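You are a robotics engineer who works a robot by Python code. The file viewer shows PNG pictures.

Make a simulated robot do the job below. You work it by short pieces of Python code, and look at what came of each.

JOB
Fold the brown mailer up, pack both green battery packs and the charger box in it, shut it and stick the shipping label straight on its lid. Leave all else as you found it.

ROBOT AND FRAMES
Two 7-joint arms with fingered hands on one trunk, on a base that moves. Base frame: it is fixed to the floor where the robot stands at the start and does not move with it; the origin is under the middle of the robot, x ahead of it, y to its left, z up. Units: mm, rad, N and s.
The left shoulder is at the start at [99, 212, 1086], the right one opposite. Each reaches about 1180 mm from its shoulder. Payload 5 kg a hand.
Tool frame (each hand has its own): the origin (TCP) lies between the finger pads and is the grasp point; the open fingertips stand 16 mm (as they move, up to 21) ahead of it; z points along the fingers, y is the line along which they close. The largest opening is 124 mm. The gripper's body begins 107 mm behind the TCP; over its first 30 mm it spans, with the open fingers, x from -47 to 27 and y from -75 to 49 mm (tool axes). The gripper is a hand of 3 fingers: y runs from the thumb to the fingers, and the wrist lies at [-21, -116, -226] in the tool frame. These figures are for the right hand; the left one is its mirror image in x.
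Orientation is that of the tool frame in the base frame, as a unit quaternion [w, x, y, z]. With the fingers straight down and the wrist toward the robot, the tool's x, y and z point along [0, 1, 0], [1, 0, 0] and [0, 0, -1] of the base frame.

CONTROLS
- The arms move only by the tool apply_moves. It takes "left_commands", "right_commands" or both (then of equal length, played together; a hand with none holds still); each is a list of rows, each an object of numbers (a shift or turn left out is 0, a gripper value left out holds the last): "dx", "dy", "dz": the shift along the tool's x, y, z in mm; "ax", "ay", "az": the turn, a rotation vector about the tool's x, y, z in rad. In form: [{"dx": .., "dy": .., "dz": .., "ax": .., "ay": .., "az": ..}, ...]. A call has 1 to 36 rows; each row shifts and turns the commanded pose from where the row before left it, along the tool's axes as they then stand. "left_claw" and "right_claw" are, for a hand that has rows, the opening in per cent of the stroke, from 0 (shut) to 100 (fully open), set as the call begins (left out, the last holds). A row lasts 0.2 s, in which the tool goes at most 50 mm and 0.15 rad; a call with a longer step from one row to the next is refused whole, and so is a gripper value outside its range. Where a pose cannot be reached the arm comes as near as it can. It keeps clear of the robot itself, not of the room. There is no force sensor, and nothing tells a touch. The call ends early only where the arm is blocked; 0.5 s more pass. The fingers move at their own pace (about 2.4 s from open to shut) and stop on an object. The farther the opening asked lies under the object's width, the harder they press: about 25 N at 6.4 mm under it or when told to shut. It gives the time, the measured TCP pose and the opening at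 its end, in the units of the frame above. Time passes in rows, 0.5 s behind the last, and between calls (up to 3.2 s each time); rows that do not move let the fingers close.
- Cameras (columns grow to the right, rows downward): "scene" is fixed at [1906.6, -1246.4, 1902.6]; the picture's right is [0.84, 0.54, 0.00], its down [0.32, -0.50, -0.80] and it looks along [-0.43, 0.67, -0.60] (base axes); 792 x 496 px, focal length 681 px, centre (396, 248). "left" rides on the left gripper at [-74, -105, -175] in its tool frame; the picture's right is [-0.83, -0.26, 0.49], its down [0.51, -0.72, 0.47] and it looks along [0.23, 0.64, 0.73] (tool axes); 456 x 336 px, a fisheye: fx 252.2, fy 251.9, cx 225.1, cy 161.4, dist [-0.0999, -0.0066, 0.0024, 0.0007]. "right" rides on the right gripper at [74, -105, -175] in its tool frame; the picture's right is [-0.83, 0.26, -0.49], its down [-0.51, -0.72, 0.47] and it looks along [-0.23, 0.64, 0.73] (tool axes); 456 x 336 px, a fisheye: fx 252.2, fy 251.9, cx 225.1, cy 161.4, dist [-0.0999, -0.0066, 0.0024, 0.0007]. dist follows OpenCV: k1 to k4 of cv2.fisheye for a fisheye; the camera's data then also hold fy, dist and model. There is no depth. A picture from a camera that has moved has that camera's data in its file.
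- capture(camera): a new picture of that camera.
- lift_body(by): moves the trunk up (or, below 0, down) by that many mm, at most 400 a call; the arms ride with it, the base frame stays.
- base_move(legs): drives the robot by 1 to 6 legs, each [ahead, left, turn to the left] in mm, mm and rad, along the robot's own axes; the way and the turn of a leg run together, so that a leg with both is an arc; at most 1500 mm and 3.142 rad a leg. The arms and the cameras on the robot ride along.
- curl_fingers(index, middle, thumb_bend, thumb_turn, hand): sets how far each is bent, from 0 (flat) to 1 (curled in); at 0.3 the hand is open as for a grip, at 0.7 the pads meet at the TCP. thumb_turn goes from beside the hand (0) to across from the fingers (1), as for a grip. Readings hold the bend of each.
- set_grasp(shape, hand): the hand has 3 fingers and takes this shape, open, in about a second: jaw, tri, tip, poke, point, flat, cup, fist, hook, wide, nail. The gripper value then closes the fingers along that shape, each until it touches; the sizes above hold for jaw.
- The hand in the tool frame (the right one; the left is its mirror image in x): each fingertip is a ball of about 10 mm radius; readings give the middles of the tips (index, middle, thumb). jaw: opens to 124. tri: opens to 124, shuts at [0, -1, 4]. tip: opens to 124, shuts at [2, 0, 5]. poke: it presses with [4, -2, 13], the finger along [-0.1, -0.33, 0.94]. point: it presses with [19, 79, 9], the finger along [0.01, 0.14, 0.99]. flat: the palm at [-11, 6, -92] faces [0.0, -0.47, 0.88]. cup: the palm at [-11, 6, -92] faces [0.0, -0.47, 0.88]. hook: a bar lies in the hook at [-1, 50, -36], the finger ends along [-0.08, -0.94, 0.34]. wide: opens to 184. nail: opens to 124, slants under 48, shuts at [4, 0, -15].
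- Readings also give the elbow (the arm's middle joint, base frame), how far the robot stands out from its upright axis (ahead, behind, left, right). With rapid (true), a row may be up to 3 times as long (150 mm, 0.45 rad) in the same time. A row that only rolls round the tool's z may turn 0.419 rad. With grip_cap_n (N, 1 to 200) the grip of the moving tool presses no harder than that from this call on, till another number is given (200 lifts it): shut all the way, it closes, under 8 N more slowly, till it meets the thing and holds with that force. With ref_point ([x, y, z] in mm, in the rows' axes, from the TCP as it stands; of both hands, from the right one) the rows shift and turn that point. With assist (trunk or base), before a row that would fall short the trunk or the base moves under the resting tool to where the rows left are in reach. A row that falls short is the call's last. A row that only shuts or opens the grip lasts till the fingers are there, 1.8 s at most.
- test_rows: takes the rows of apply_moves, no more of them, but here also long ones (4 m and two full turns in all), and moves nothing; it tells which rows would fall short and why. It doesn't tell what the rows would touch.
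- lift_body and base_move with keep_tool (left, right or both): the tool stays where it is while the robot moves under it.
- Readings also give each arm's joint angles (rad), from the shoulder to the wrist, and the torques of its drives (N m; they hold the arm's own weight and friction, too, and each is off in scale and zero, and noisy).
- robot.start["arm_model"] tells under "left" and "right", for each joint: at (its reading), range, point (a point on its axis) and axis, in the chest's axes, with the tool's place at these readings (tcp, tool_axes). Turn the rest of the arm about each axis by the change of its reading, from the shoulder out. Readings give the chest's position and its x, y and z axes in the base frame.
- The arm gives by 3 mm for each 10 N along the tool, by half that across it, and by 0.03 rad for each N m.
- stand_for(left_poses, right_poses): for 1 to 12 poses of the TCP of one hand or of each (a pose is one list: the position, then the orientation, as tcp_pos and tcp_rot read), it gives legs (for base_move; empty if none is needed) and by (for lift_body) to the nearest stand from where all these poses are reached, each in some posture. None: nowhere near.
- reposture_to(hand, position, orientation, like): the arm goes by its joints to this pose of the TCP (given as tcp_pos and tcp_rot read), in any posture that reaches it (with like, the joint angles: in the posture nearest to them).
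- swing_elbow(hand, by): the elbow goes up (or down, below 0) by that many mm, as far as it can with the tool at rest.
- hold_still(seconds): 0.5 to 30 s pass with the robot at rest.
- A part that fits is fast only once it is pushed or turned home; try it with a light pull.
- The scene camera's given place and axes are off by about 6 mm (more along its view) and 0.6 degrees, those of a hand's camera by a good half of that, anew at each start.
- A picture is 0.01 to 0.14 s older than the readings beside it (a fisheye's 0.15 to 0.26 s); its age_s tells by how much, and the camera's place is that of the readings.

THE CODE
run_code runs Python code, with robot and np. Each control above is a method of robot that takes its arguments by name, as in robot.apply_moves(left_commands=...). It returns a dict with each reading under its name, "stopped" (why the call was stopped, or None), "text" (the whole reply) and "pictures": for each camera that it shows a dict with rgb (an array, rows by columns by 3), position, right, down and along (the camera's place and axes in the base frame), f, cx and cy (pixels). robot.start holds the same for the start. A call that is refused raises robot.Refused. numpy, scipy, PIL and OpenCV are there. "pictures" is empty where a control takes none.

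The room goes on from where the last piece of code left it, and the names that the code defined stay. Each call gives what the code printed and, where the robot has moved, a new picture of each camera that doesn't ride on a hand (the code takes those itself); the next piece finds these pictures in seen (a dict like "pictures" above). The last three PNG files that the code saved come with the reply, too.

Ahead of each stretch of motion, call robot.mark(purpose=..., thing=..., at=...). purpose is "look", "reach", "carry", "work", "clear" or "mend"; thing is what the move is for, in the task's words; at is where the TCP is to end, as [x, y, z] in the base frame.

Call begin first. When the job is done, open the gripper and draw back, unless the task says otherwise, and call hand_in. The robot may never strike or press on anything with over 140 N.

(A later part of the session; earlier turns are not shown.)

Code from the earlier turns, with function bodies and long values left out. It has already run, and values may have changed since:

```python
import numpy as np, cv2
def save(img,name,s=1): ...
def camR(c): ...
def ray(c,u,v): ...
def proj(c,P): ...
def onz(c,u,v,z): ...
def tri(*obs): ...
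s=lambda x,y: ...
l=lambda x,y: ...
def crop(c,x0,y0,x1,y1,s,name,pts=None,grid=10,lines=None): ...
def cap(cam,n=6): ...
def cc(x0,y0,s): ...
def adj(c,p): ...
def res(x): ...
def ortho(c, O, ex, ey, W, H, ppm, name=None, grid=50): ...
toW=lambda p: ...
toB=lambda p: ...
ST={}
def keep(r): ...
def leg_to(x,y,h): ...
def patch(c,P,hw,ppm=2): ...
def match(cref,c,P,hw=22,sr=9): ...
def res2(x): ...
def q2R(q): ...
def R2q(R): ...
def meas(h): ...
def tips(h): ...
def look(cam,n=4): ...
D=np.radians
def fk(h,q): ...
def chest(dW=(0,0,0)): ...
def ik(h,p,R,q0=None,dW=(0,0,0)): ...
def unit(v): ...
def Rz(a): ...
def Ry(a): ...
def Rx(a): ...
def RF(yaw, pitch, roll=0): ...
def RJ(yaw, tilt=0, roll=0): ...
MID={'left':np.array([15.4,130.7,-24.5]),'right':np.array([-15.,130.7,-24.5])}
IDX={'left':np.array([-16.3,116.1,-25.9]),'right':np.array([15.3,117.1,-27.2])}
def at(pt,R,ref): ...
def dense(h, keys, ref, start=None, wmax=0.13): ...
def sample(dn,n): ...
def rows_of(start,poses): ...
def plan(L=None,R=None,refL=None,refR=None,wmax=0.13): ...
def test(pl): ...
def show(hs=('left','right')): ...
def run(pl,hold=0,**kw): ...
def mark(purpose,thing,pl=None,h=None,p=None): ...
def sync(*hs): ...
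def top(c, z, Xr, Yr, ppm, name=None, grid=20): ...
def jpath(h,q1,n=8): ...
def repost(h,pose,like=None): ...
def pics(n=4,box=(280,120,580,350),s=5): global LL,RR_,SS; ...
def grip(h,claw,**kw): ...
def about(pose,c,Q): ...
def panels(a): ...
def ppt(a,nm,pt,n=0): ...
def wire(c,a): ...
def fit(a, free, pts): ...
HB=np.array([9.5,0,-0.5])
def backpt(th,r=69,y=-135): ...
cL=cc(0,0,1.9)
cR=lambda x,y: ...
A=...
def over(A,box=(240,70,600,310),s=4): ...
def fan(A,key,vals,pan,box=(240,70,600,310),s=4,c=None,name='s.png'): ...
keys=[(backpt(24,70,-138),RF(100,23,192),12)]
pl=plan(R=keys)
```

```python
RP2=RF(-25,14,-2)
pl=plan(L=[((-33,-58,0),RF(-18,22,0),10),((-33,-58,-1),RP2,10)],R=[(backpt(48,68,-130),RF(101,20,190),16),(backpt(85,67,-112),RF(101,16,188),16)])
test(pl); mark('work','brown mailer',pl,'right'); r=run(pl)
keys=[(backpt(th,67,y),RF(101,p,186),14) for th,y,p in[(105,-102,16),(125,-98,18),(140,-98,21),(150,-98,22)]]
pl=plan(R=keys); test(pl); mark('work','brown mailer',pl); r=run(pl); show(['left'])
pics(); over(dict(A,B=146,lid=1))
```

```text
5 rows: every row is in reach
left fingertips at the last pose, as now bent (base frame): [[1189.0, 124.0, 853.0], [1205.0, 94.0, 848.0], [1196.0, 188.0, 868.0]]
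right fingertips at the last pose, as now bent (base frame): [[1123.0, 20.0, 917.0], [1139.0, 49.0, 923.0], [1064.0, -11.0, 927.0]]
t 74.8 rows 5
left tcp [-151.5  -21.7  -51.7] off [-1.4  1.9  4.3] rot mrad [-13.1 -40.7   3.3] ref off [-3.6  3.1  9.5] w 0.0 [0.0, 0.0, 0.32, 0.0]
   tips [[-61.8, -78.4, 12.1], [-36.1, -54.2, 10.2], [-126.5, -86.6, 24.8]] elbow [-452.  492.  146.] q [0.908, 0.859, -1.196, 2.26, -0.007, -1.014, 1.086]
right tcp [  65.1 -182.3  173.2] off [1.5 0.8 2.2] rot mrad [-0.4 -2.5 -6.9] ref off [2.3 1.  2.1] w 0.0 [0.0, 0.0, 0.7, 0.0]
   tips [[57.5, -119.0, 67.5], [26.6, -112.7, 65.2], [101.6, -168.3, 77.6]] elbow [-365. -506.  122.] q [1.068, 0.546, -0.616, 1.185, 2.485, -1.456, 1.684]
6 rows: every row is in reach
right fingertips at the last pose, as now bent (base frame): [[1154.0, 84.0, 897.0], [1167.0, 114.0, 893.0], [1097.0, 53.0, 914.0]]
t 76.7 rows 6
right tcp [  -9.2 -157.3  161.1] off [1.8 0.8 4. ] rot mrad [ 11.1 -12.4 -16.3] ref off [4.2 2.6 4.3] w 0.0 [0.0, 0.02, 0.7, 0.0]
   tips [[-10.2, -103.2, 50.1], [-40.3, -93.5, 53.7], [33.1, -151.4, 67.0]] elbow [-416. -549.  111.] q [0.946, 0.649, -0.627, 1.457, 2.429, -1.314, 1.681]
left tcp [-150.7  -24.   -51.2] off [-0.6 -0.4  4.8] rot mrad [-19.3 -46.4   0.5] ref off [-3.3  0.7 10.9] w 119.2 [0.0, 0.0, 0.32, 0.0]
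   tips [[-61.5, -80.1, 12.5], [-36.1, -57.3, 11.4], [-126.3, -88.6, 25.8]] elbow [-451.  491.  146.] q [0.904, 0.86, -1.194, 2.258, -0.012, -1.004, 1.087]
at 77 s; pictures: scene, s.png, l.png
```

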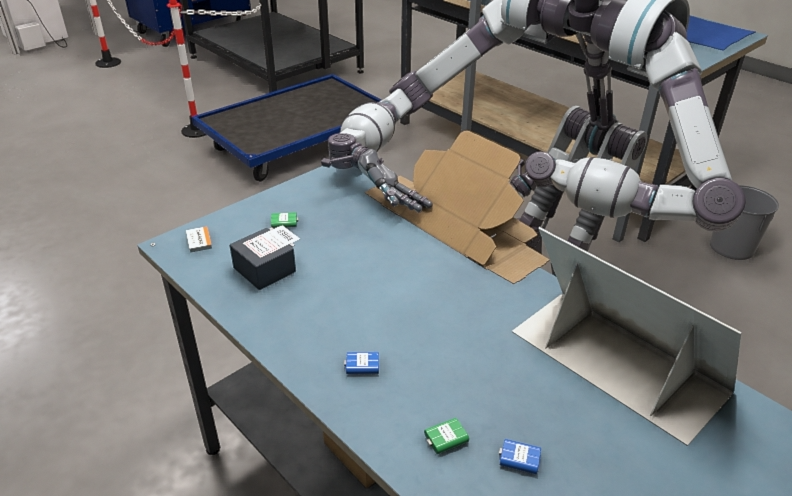

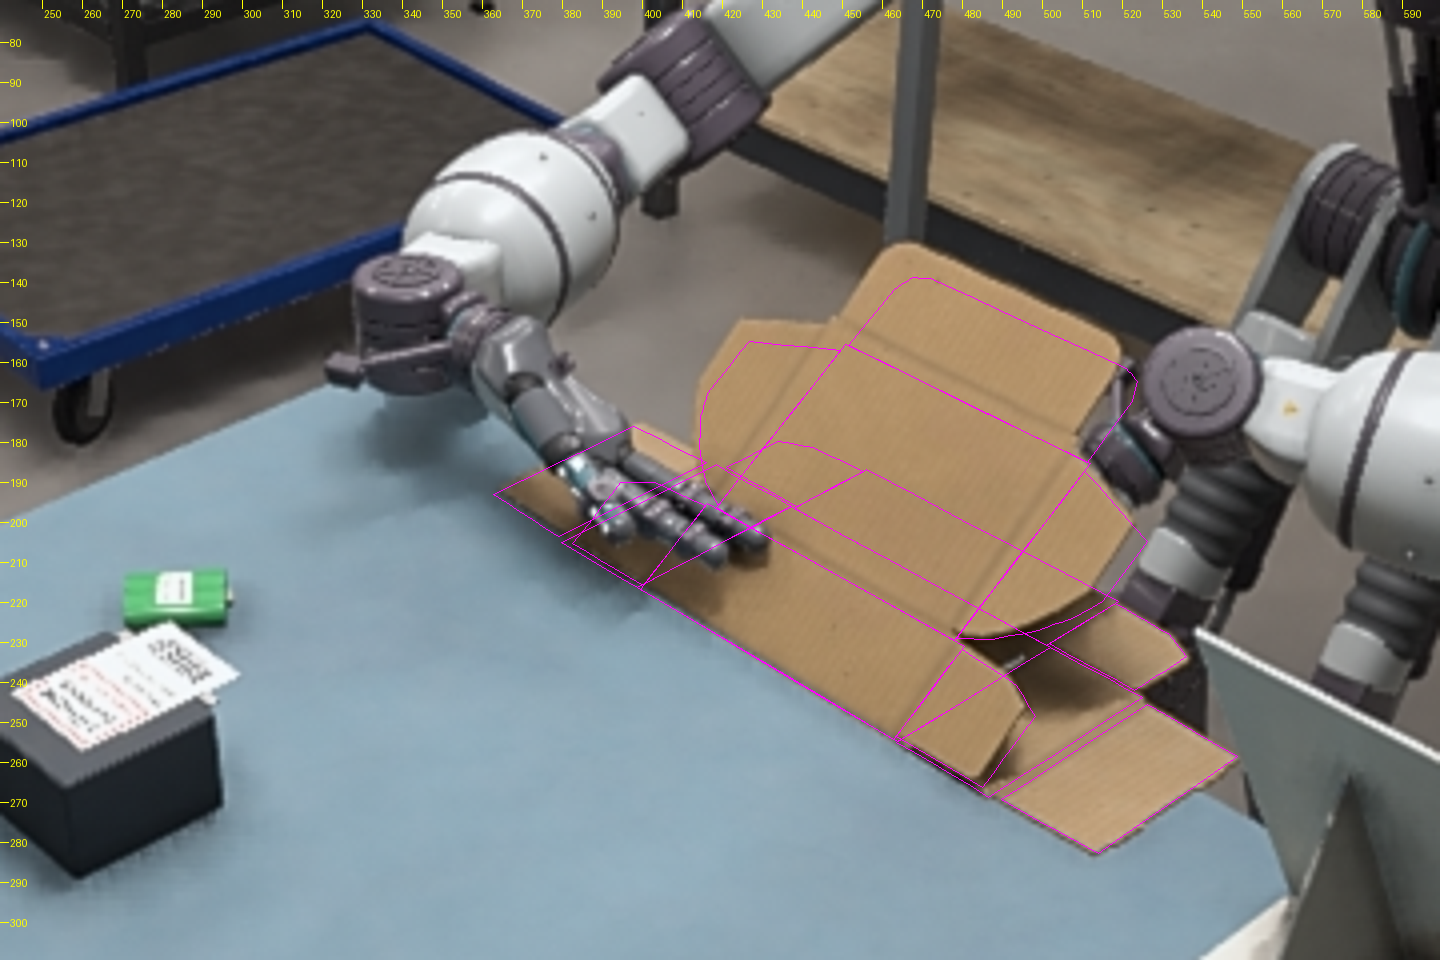

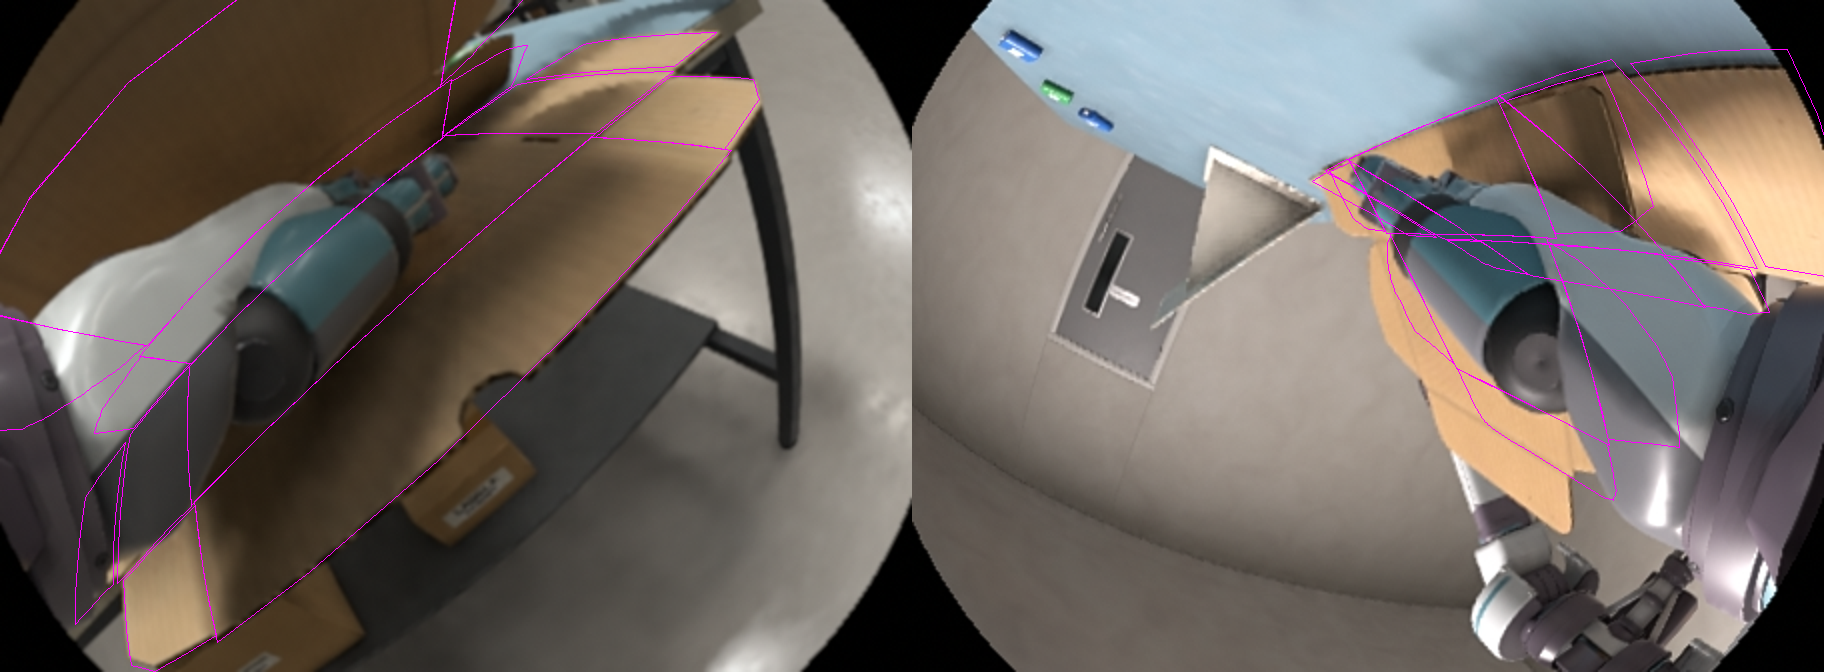

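```python
print(ST['right_joint torques'])
r=keep(robot.hold_still(seconds=4)); show(['right']); print(ST['right_joint torques'])
keys=[(backpt(th,67,y),RF(101,p,188),20) for th,y,p in[(125,-100,18),(95,-112,16),(65,-128,18),(45,-138,20)]]
pl=plan(R=keys); mark('clear','brown mailer',pl); r=run(pl)
pics(); fan(dict(A,lid=-2),'B',[50,60,70],['tuck','BL'],(320,110,540,290),6)
```

```text
[29.0, 13.47, 8.12, 11.06, 1.07, -1.97, 0.33]
right tcp [  -8.  -156.1  164.6] off [3.1 2.  7.5] rot mrad [ 24.3 -10.4 -15.2] ref off [5.2 5.2 8.7] w 0.0 [0.0, 0.0, 0.7, 0.0]
   tips [[-9.3, -100.6, 54.3], [-42.1, -92.4, 52.1], [34.1, -148.9, 70.6]] elbow [-418. -545.  113.] q [0.944, 0.646, -0.623, 1.457, 2.438, -1.314, 1.681]
[25.24, 14.72, 5.28, 8.81, -1.14, -2.15, 0.34]
t 82.6 rows 7
right tcp [ 103.7 -200.3  151.9] off [3.4 1.4 2.2] rot mrad [ 4.3  1.6 -1.1] ref off [3.3 1.9 2.6] w 0.0 [0.0, 0.0, 0.7, 0.0]
   tips [[96.8, -143.9, 42.3], [63.8, -135.7, 41.8], [141.0, -192.2, 55.9]] elbow [-328. -486.  144.] q [1.164, 0.501, -0.642, 0.979, 2.424, -1.56, 1.635]
at 83 s; pictures: scene, l.png, s.png
```

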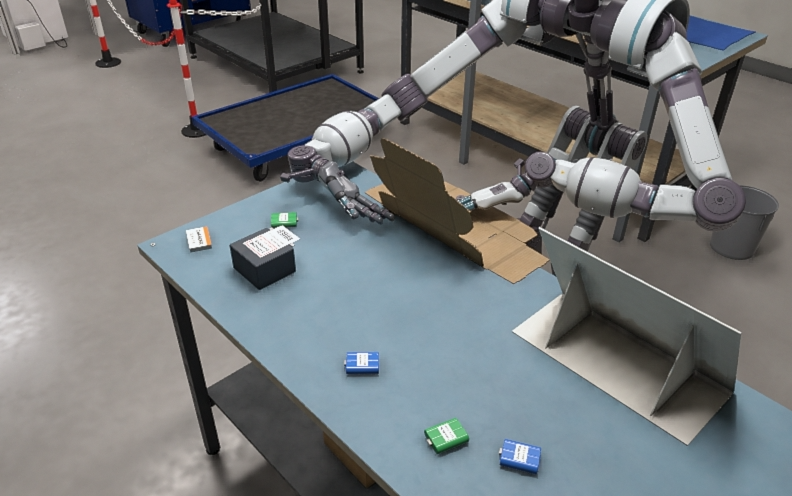

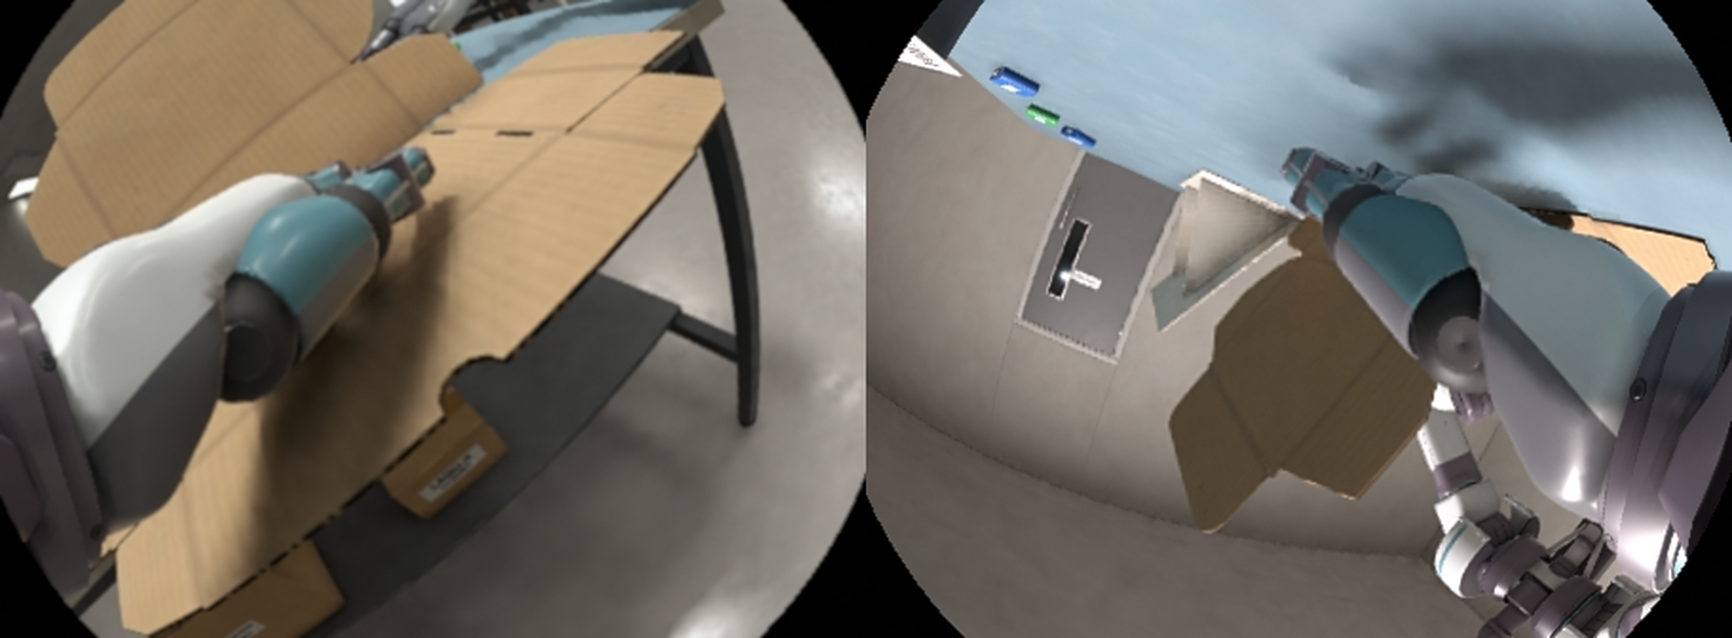

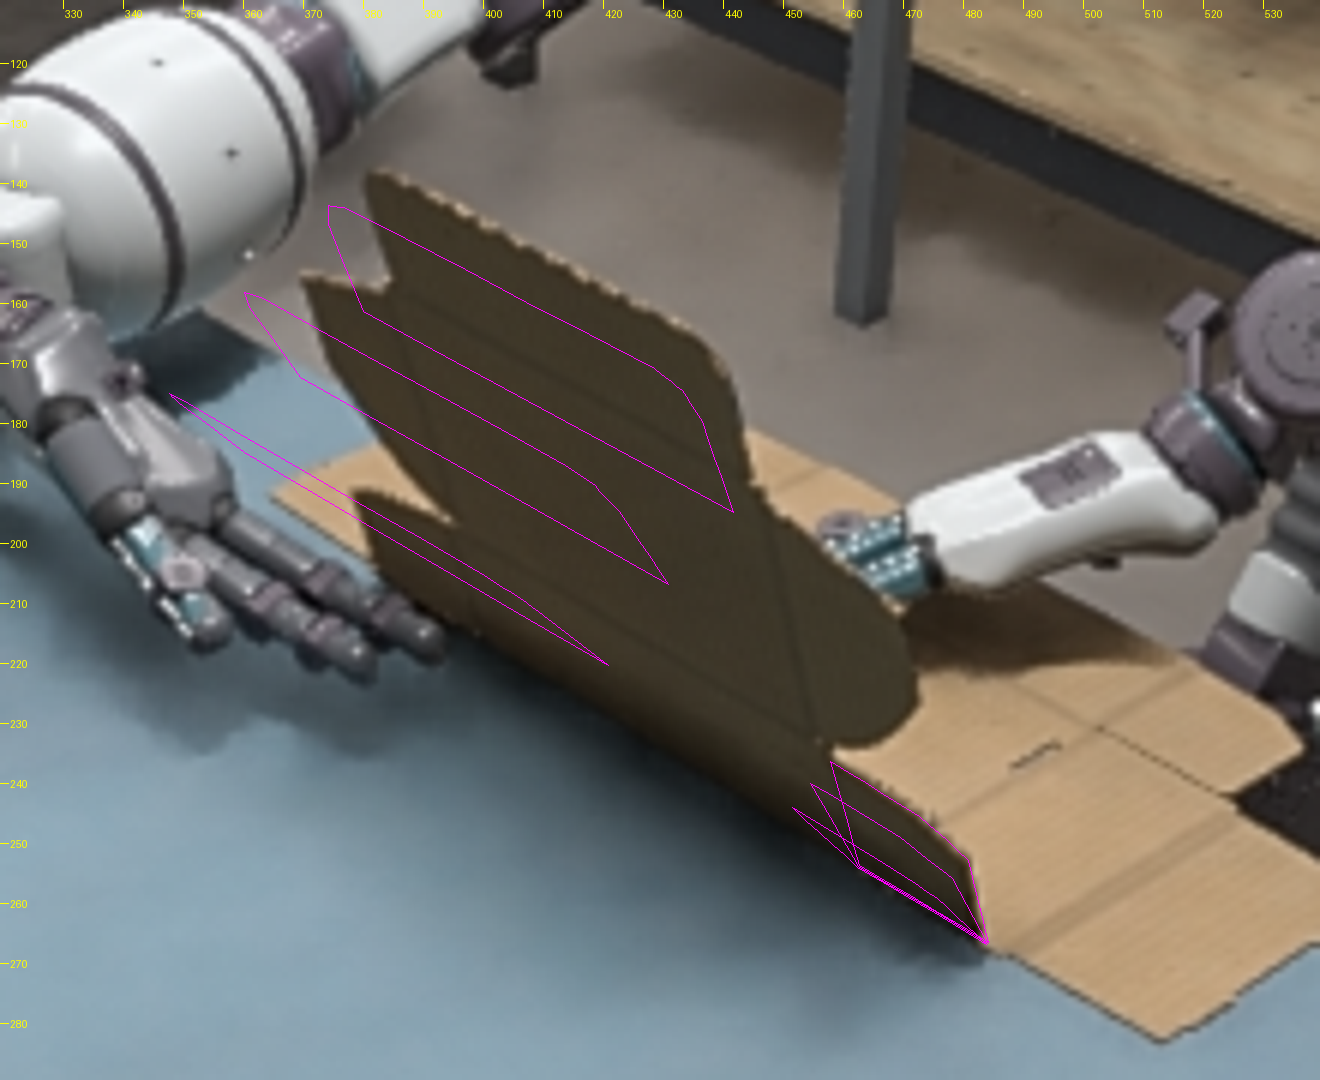

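```python
RP3=RF(-25,12,-2)
pl=plan(L=[((-38,-57,17),None,9),((-58,-55,17),RP3,14),((-62,-55,-1),RP3,9)],R=[(backpt(66,68,-122),RF(101,18,188),10)])
mark('reach','brown mailer',pl,'left'); r=run(pl)
keys=[(backpt(th,68,y),RF(101,p,186),16) for th,y,p in[(85,-110,16),(105,-100,16),(125,-95,18),(143,-92,21),(160,-92,24)]]
pl=plan(R=keys); test(pl); mark('work','brown mailer',pl); r=run(pl); show(['left'])
pics(); over(dict(A,B=149,lid=1))
```

```text
t 84.3 rows 6
left tcp [-176.6  -18.8  -54.7] off [0.6 2.6 5.5] rot mrad [-13.  -32.1   5.8] ref off [-1.1  4.1  9.6] w 0.0 [0.0, 0.0, 0.32, 0.0]
   tips [[-88.0, -74.7, 11.1], [-60.9, -51.2, 8.5], [-153.3, -82.6, 23.3]] elbow [-471.  495.  142.] q [0.846, 0.883, -1.199, 2.3, -0.096, -1.007, 1.129]
right tcp [  85.8 -188.1  167.1] off [2.1 1.3 1.7] rot mrad [ 3.4  2.8 -0.7] ref off [1.8 1.7 2.1] w 0.0 [0.0, 0.0, 0.7, 0.0]
   tips [[78.0, -128.1, 59.5], [45.0, -119.9, 59.5], [122.4, -176.8, 71.1]] elbow [-345. -497.  135.] q [1.122, 0.529, -0.644, 1.089, 2.47, -1.499, 1.667]
8 rows: every row is in reach
right fingertips at the last pose, as now bent (base frame): [[1162.0, 90.0, 889.0], [1178.0, 120.0, 886.0], [1106.0, 59.0, 907.0]]
t 86.4 rows 8
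right tcp [ -15.5 -147.6  154.3] off [4.  0.5 4.4] rot mrad [  9.3 -13.2 -17.6] ref off [6.5 2.2 4.5] w 0.0 [0.0, 0.05, 0.7, 0.0]
   tips [[-15.6, -97.6, 41.4], [-42.7, -85.8, 51.1], [27.5, -145.2, 60.4]] elbow [-420. -550.  112.] q [0.942, 0.66, -0.642, 1.487, 2.396, -1.288, 1.691]
left tcp [-176.5  -19.   -55. ] off [0.8 2.4 5.2] rot mrad [-18.  -37.5   9.4] ref off [-1.2  4.6 10.1] w 118.9 [0.0, 0.0, 0.32, 0.0]
   tips [[-88.3, -73.9, 10.7], [-62.8, -50.8, 9.1], [-153.3, -82.3, 23.4]] elbow [-474.  496.  143.] q [0.843, 0.883, -1.196, 2.302, -0.105, -1.005, 1.134]
at 86 s; pictures: scene, s.png, l.png
```

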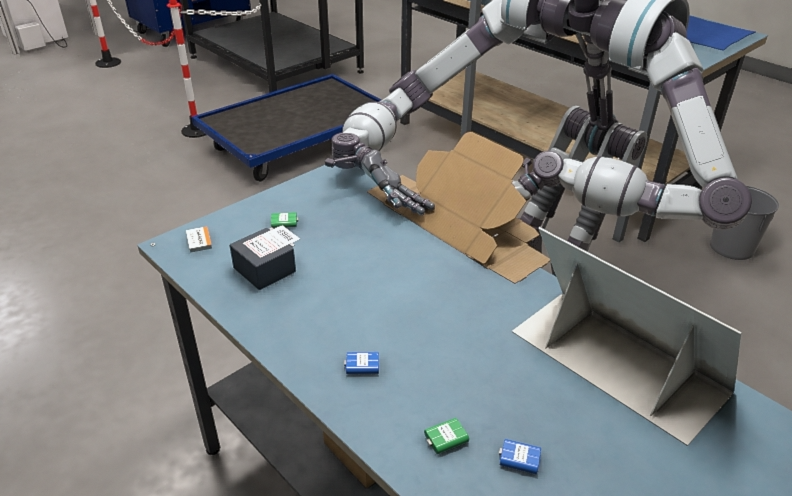

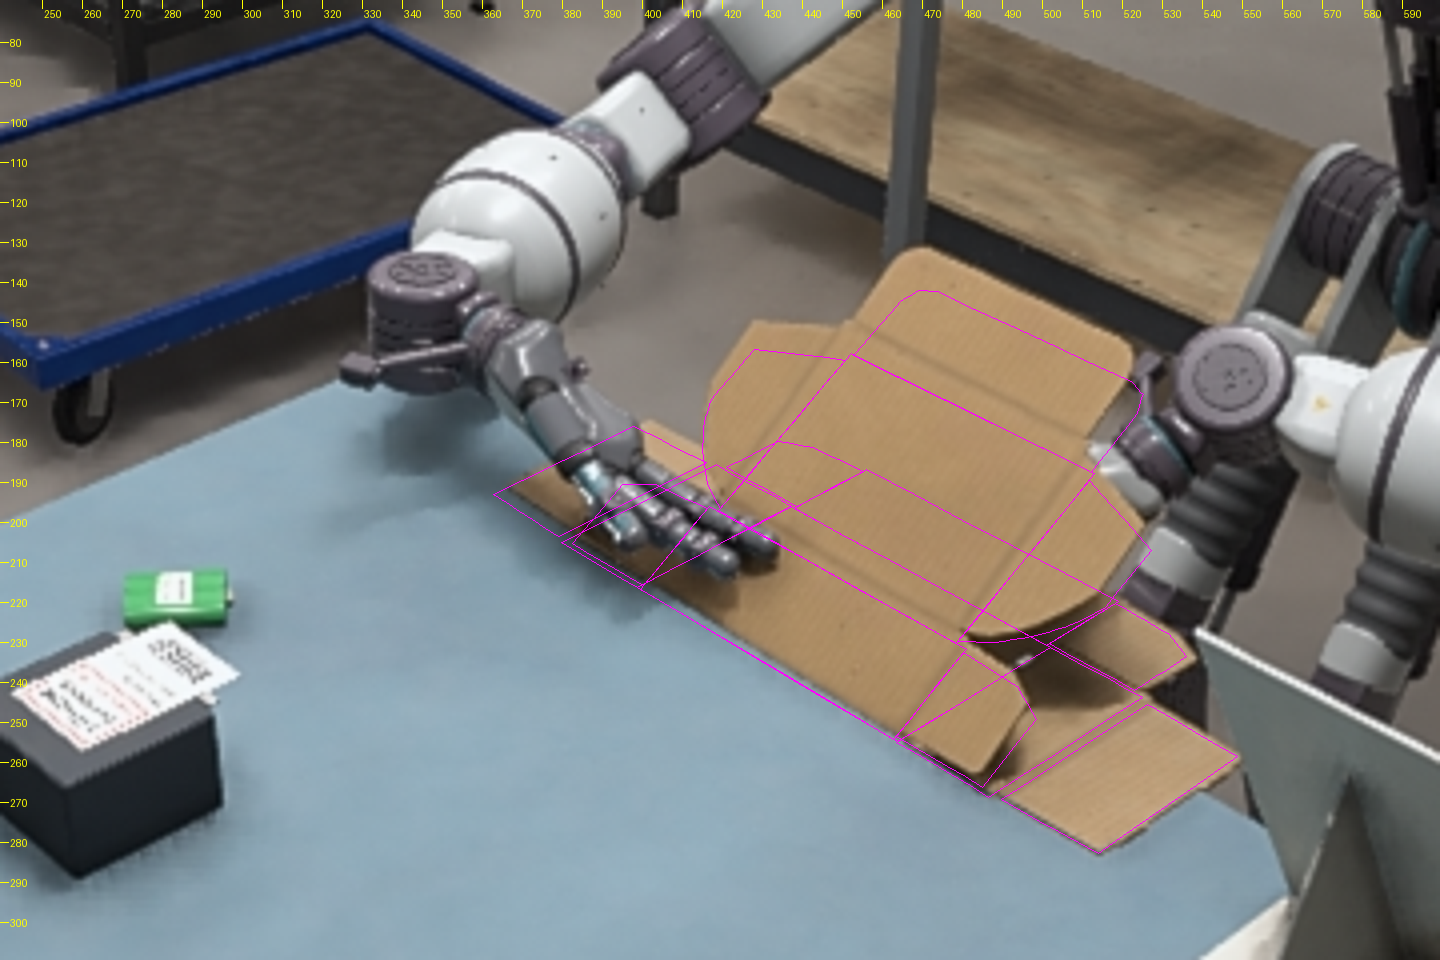

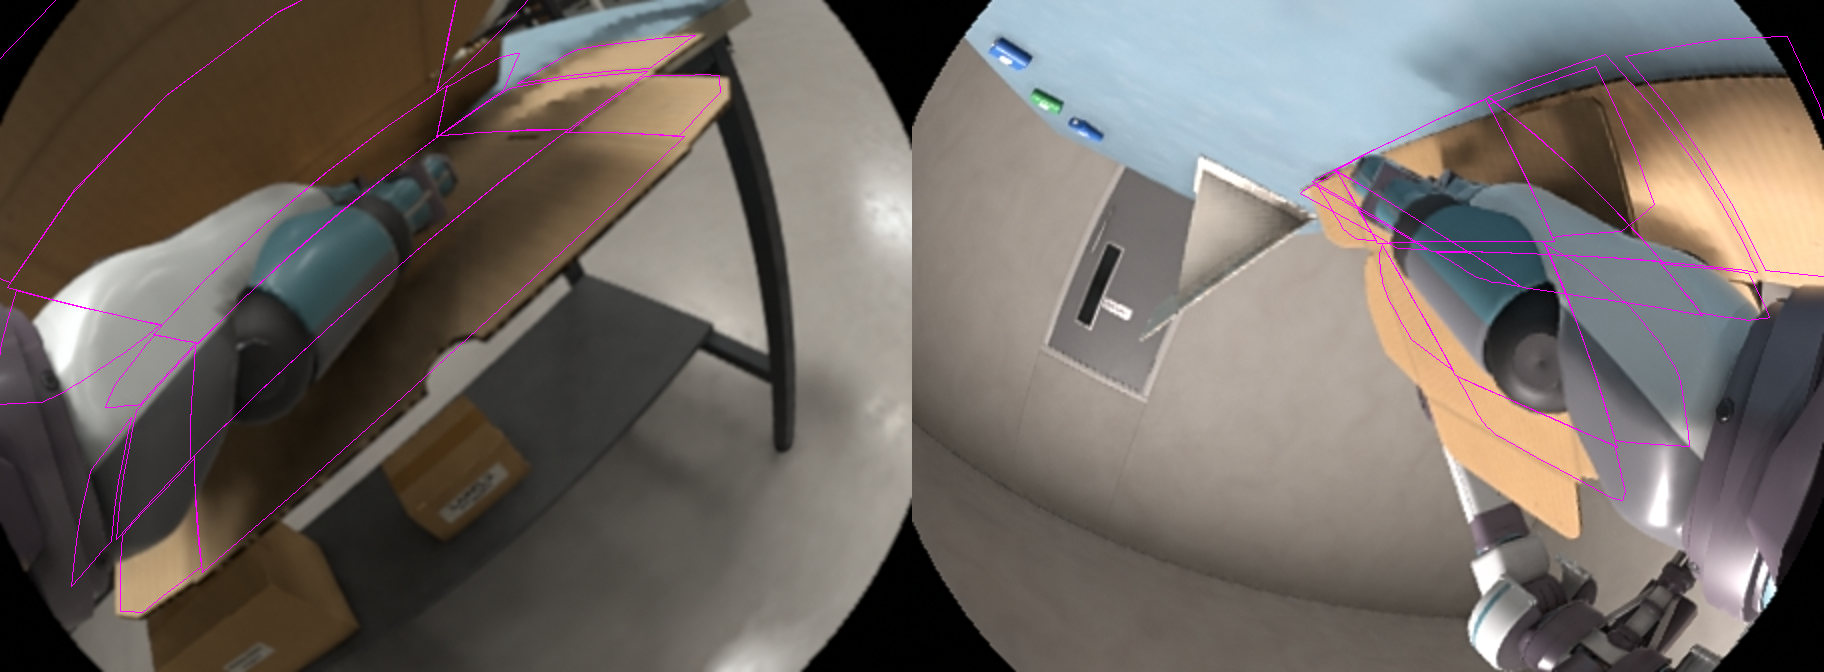

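```python
r=keep(robot.hold_still(seconds=8)); show(['right'])
HB[0]=2
keys=[(backpt(th,67,y),RF(101,p,188),20) for th,y,p in[(130,-98,19),(100,-115,16),(68,-135,18)]]
pl=plan(R=keys); mark('clear','brown mailer',pl); r=run(pl)
pics(); fan(dict(A,x=-74,lid=-1),'B',[70,80,90],['tuck','BL'],(340,100,560,290),6)
```

```text
right tcp [ -14.2 -144.6  161. ] off [ 5.3  3.5 11.1] rot mrad [ 34.1 -16.  -24.4] ref off [ 8.6  8.3 12.6] w 0.0 [0.0, 0.01, 0.7, 0.0]
   tips [[-13.7, -91.8, 49.4], [-46.2, -83.4, 47.0], [29.1, -140.1, 67.3]] elbow [-419. -549.  110.] q [0.935, 0.651, -0.632, 1.489, 2.41, -1.283, 1.682]
t 96.1 rows 6
right tcp [  76.3 -199.8  166.7] off [-1.5  2.6  1. ] rot mrad [ 7.7 -3.4 -2.6] ref off [-1.   3.6  1.4] w 0.0 [0.0, 0.0, 0.7, 0.0]
   tips [[69.2, -139.3, 59.3], [36.4, -129.9, 58.1], [113.4, -188.2, 71.0]] elbow [-357. -509.  132.] q [1.098, 0.548, -0.616, 1.119, 2.466, -1.506, 1.672]
at 96 s; pictures: scene, l.png, s.png
```

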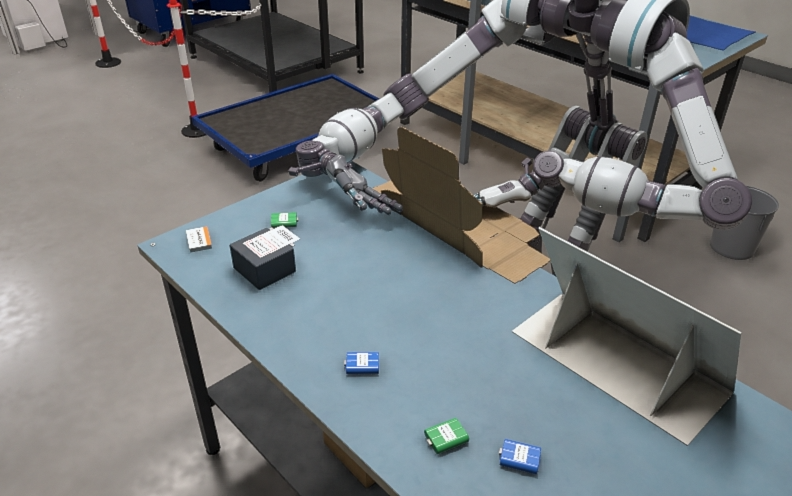

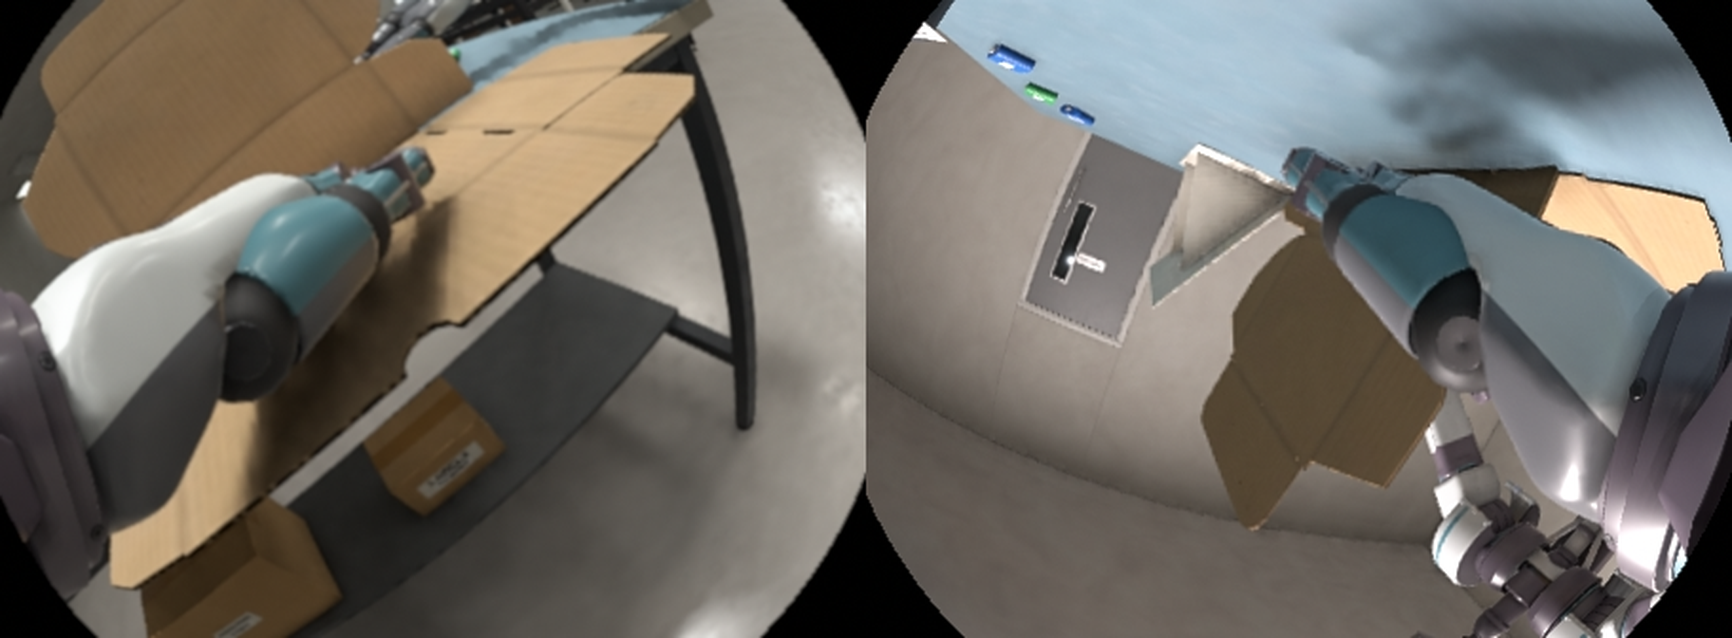

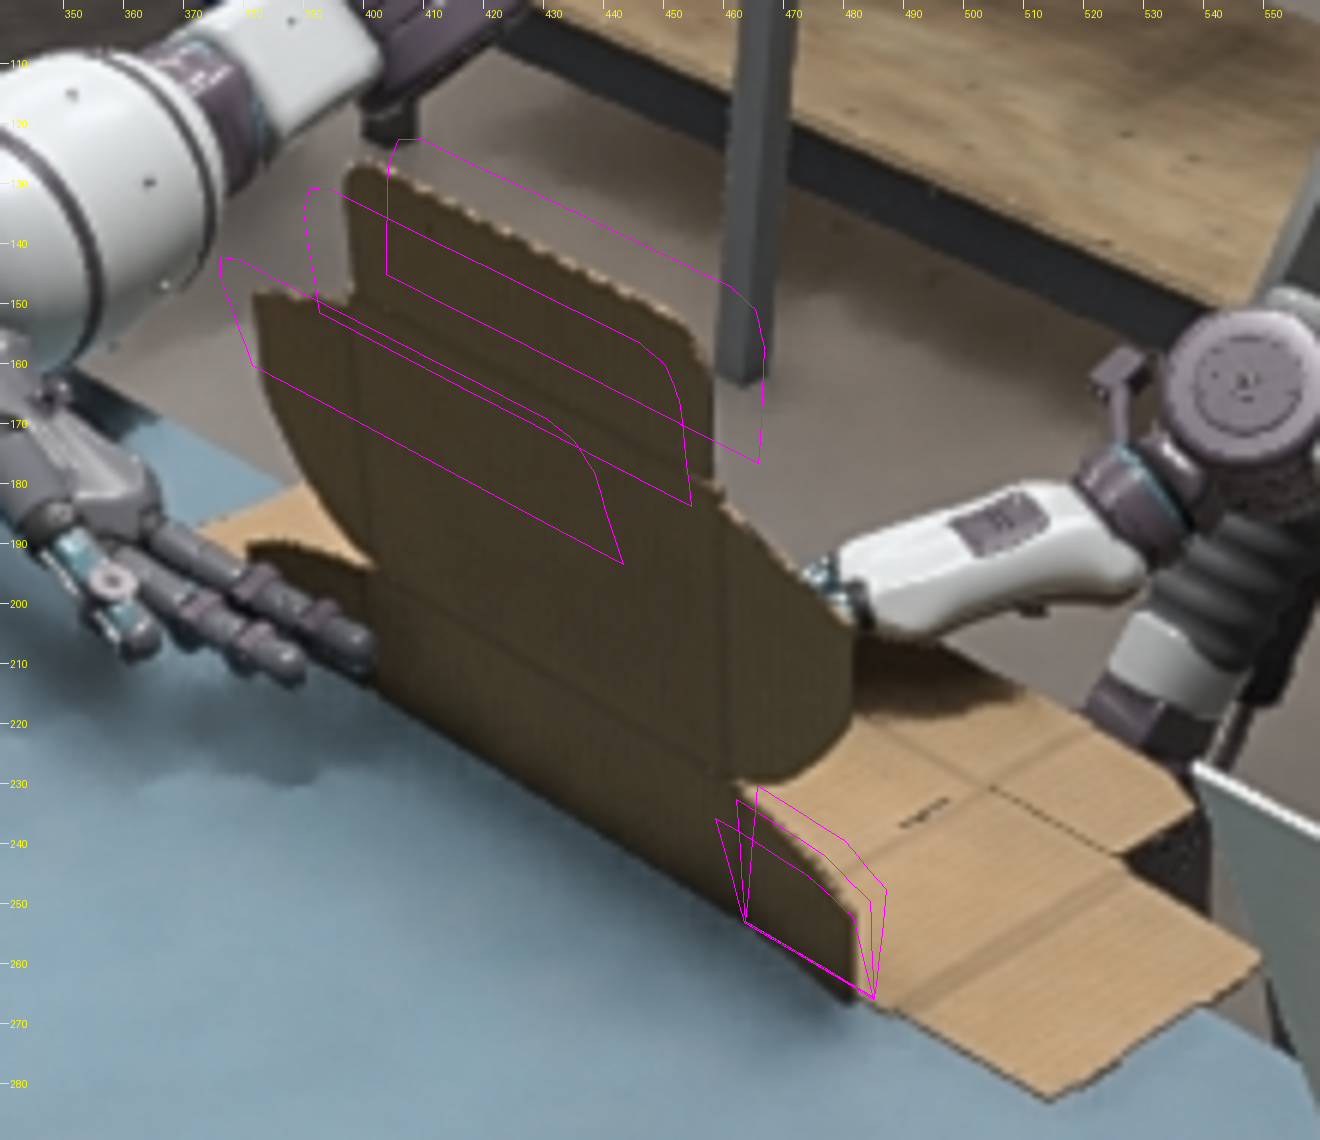

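```python
cS=cc(340,100,6)
A=fit(dict(A,B=84,lid=-1,BL=-8,BR=-8),['x','y','yaw','B'],[(SS,cS(925,812),'base',(-40,114)),(SS,cS(1260,957),'IL',(74,70.5)),(SS,cS(1049,1101),'IL',(74,-70.5)),(SS,cS(990,788),'base',(-78,120)),(SS,cS(254,294),'DR',(69,119)),
 (LL,cL(435,132),'base',(40,-114)),(LL,cL(498,131),'base',(-40,-114)),(LL,cL(668,34),'IR',(74,-70.5)),(RR_,cR(1386,487),'DR',(69,119)),(RR_,cR(1703,200),'IR',(74,70.5))])
def bp(x,y,z): return Rz(A['yaw'])@np.array([x,y,z],float)+[A['x'],A['y'],0]
def earpt(fb,sd,phi,l=54,z=32,dx=0):
    # fb=+1 back ear, -1 front ear; sd=+1 left, -1 right
    t=D(phi); return bp(fb*(76.5+dx-l*np.sin(t)+12*np.cos(t)),sd*(117+l*np.cos(t)+12*np.sin(t)),z)
keys=[(bp(112,-150,48),RF(94,17,140),25),(earpt(1,-1,-8,dx=8),RF(88,15,95),20)]+[(earpt(1,-1,ph,dx=dx),RF(yw,15,ro),14) for ph,dx,yw,ro in[(30,0,86,90),(60,0,82,90),(90,1,76,88),(120,4,68,85),(145,8,60,80)]]
pl=plan(R=keys); test(pl)
for k in keys:
    q,e,pts=ik('right',*at(k[0],k[1],MID['right'])); print(k[0],round(e,1),q,pts[3],pts[5], (k[1]@(IDX['right']-MID['right'])))
```

```text
{'x': -77.6, 'y': -38.5, 'yaw': -1.4, 'B': 84.0} px 1.6
24 rows: every row is in reach
right fingertips at the last pose, as now bent (base frame): [[1147.0, 117.0, 917.0], [1147.0, 108.0, 884.0], [1117.0, 153.0, 965.0]]
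[  30.8 -191.2   48. ] 0.0 [ 1.1  0.6 -0.5  1.   2.3 -1.8  0.9] [-353.6 -510.5  136.5] [  87.  -501.3   90.7] [21.  -4.6 25.5]
[  22.2 -209.8   32. ] 0.0 [ 1.1  0.6 -0.5  1.1  2.1 -1.9  0.1] [-369.2 -531.8  139.7] [  71.9 -516.2  101.7] [-1.5 -4.9 32.9]
[ -21.8 -209.7   32. ] 0.0 [ 0.9  0.7 -0.5  1.3  2.1 -1.8  0.1] [-422.7 -559.2  121.2] [  18.1 -516.3  106.8] [-4.4 -4.7 32.7]
[ -45.6 -193.7   32. ] 0.0 [ 0.8  0.7 -0.4  1.5  2.1 -1.7  0.1] [-465.  -570.4  105.3] [ -27.2 -502.4  106.8] [-4.7 -4.4 32.7]
[ -57.2 -168.    32. ] 0.0 [ 0.7  0.7 -0.4  1.6  2.1 -1.5  0.2] [-502.6 -574.6   91.5] [ -70.9 -476.4  108.8] [-6.1 -3.6 32.5]
[ -52.3 -139.5   32. ] 0.0 [ 0.6  0.7 -0.3  1.7  2.  -1.3  0.2] [-530.4 -573.4   80.4] [-108.3 -442.3  112. ] [-8.1 -2.2 32.3]
[ -35.8 -119.2   32. ] 0.0 [ 0.6  0.7 -0.4  1.8  1.9 -1.1  0.3] [-542.5 -574.1   77.3] [-132.9 -409.9  117.1] [-10.6   0.   31.6]
at 96 s; pictures: scene
```

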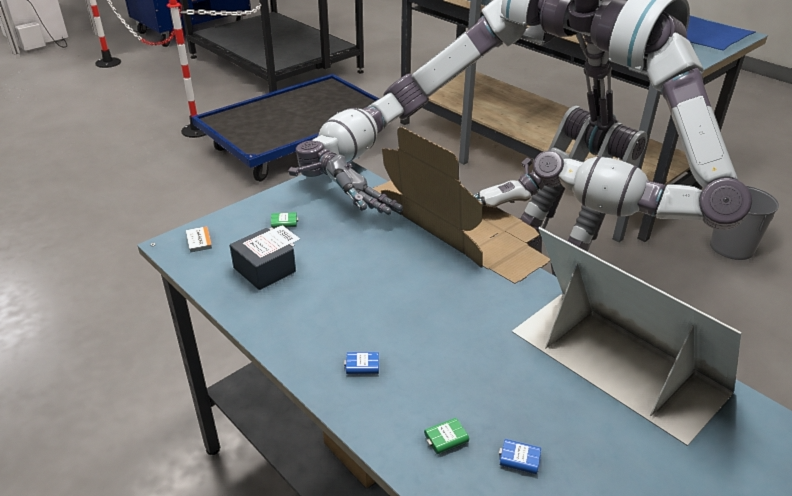

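```python
keys=[(bp(114,-150,44),RF(94,17,140),25),(earpt(1,-1,-8,z=27,dx=8),RF(88,15,95),20)]+[(earpt(1,-1,ph,z=26,dx=dx),RF(yw,15,ro),16) for ph,dx,yw,ro in[(30,0,86,90),(60,0,82,90),(90,1,76,88),(120,3,68,85),(145,6,60,80)]]
pl=plan(R=keys); mark('work','brown mailer',pl); r=run(pl)
pics(); A.update(BR=140); over(A)
```

```text
t 101.7 rows 22
right tcp [-158.8 -163.5   58.6] off [2.3 0.1 5.4] rot mrad [ 8.1  3.5 -5.3] ref off [ 2.5 -0.3  5.4] w 0.0 [0.0, 0.0, 0.7, 0.0]
   tips [[-42.9, -121.2, 63.8], [-37.9, -118.5, 30.7], [-70.3, -159.1, 111.7]] elbow [-542. -577.   81.] q [0.606, 0.726, -0.396, 1.833, 1.915, -1.114, 0.267]
at 102 s; pictures: scene, s.png, l.png
```

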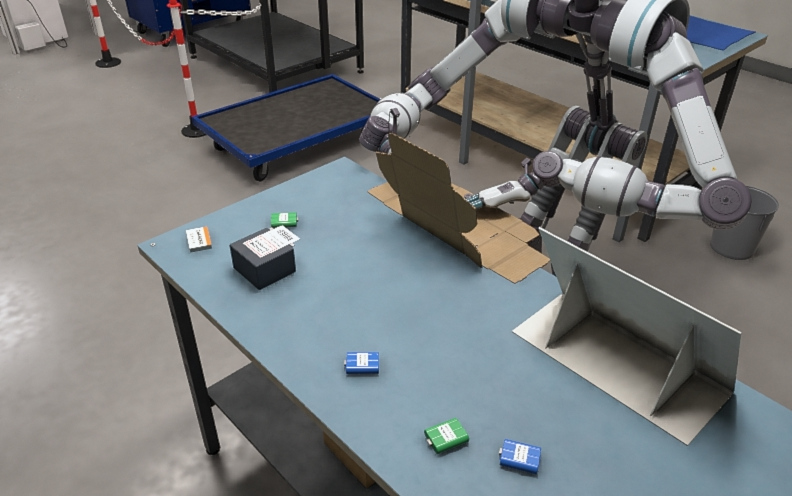

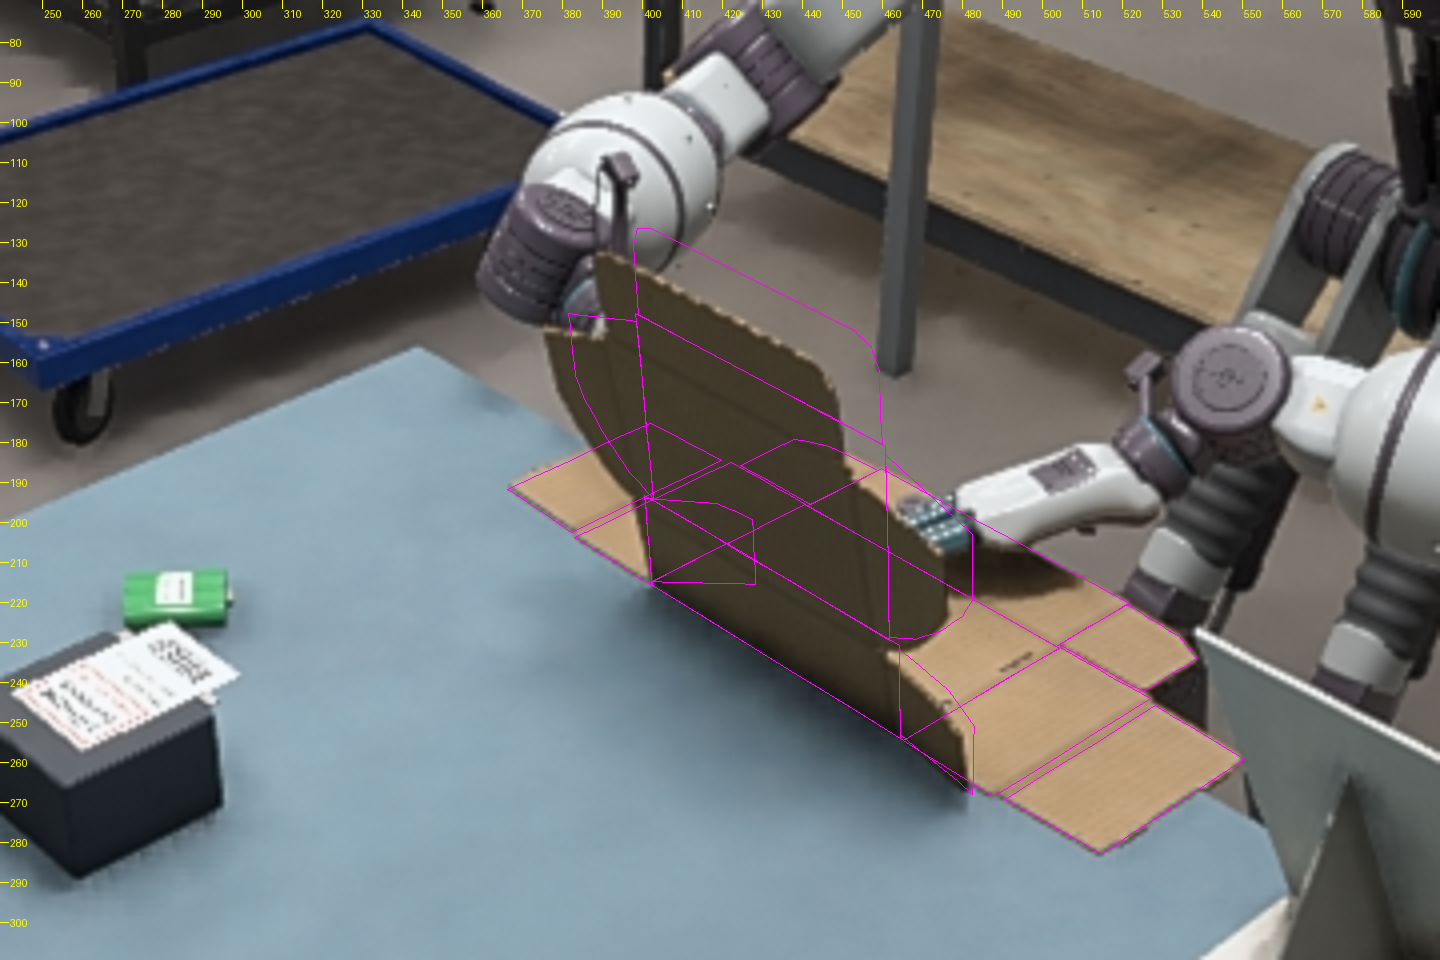

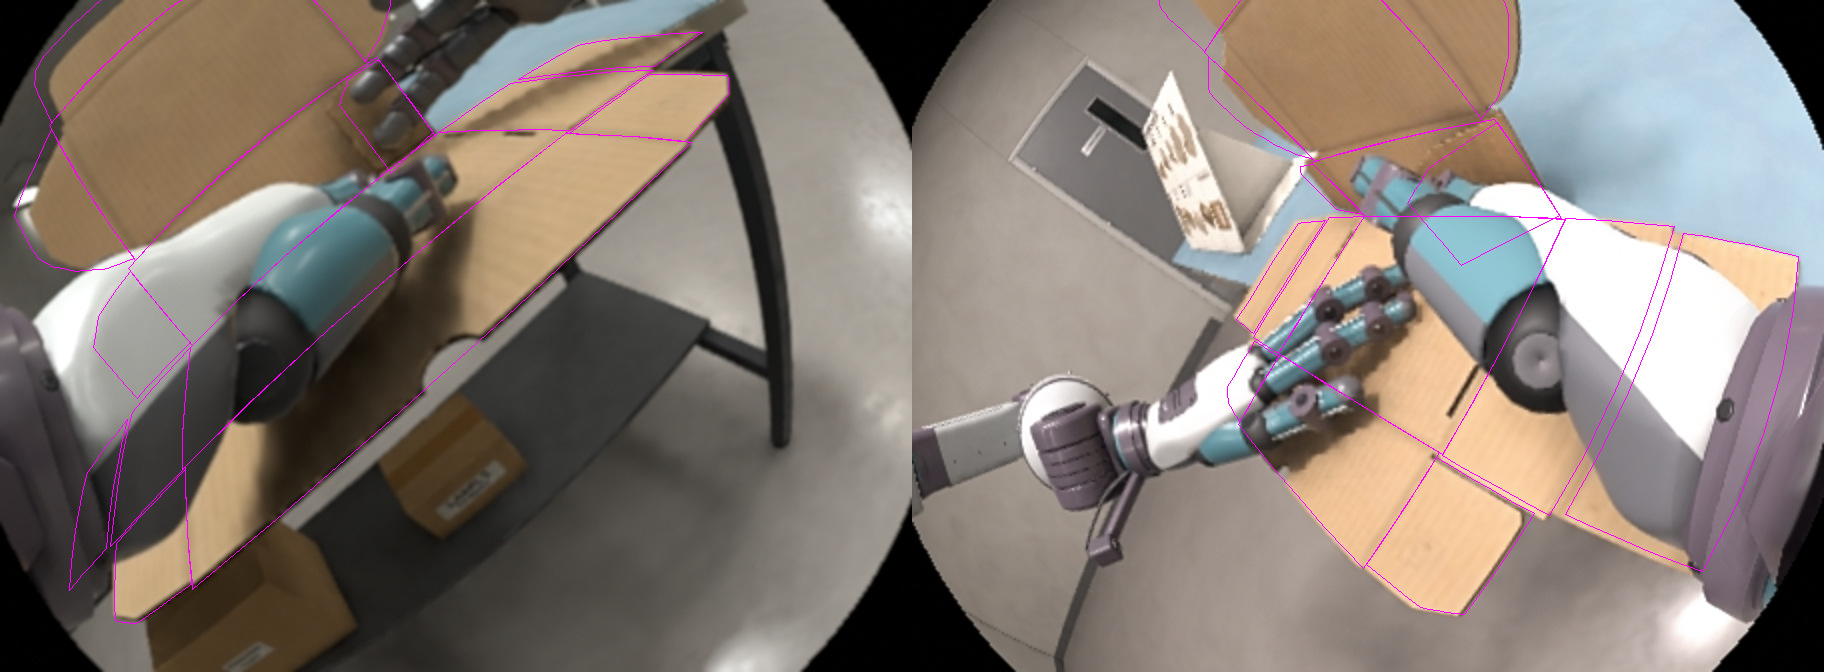

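```python
r=keep(robot.hold_still(seconds=3))
pl=plan(R=[(earpt(1,-1,110,z=26,dx=3),RF(64,15,80),22),(bp(10,-165,32),RF(64,15,78),25)]); mark('clear','brown mailer',pl); r=run(pl); sync('right')
RL=RF(-80,35,9)
keysL=[(bp(15,-12,22),RF(-27,14,-1),14),(bp(24,-6,34),RF(-55,26,4),14),(bp(30,-4,24),RL,14)]
keysR=[(bp(-70,-215,55),RF(58,10,55),40),(bp(-205,-170,30),RF(48,3,15),40),(bp(-205,-110,-24),RF(45,0,0),35)]
pl=plan(L=keysL,R=keysR); test(pl)
print(RL@(IDX['left']-MID['left']))
for ps in pl['left'][::3]+[pl['left'][-1]]:
    q,e,pts=ik('left',*ps); print(round(e,1),q,pts[3],pts[5])
```

```text
t 106.2 rows 4
right tcp [-189.9 -254.1   58.9] off [1.8 3.2 2.6] rot mrad [ 1.2 -1.3 -5.3] ref off [2.1 2.6 2.8] w 0.0 [0.0, 0.0, 0.7, 0.0]
   tips [[-77.9, -202.7, 67.0], [-69.5, -200.3, 35.3], [-104.0, -241.7, 114.9]] elbow [-572. -621.  112.] q [0.527, 0.836, -0.284, 1.801, 2.047, -1.264, 0.108]
11 rows: every row is in reach
left fingertips at the last pose, as now bent (base frame): [[1239.0, 135.0, 876.0], [1223.0, 105.0, 874.0], [1291.0, 166.0, 905.0]]
right fingertips at the last pose, as now bent (base frame): [[1202.0, 387.0, 825.0], [1182.0, 360.0, 826.0], [1202.0, 454.0, 827.0]]
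[-32.9  11.6  -0.9]
0.0 [ 0.9  0.9 -1.2  2.3  0.  -1.   1.1] [-460.1  501.2  153.4] [-320.8   80.8  140.4]
0.0 [ 1.1  1.  -1.3  2.3  0.4 -0.9  0.7] [-435.3  538.9  229.2] [-269.8  129.9  190. ]
0.0 [ 1.2  1.  -1.2  2.2  1.  -0.9  0.1] [-418.7  544.4  258.2] [-189.4  166.5  228.8]
0.0 [ 1.2  0.9 -1.   2.   1.3 -1.1 -0.5] [-398.1  515.8  226.3] [-114.4  176.3  248.6]
0.0 [ 1.2  0.9 -1.   2.   1.3 -1.2 -0.6] [-385.5  500.8  215.6] [-89.6 173.3 253.2]
at 106 s; pictures: scene
```

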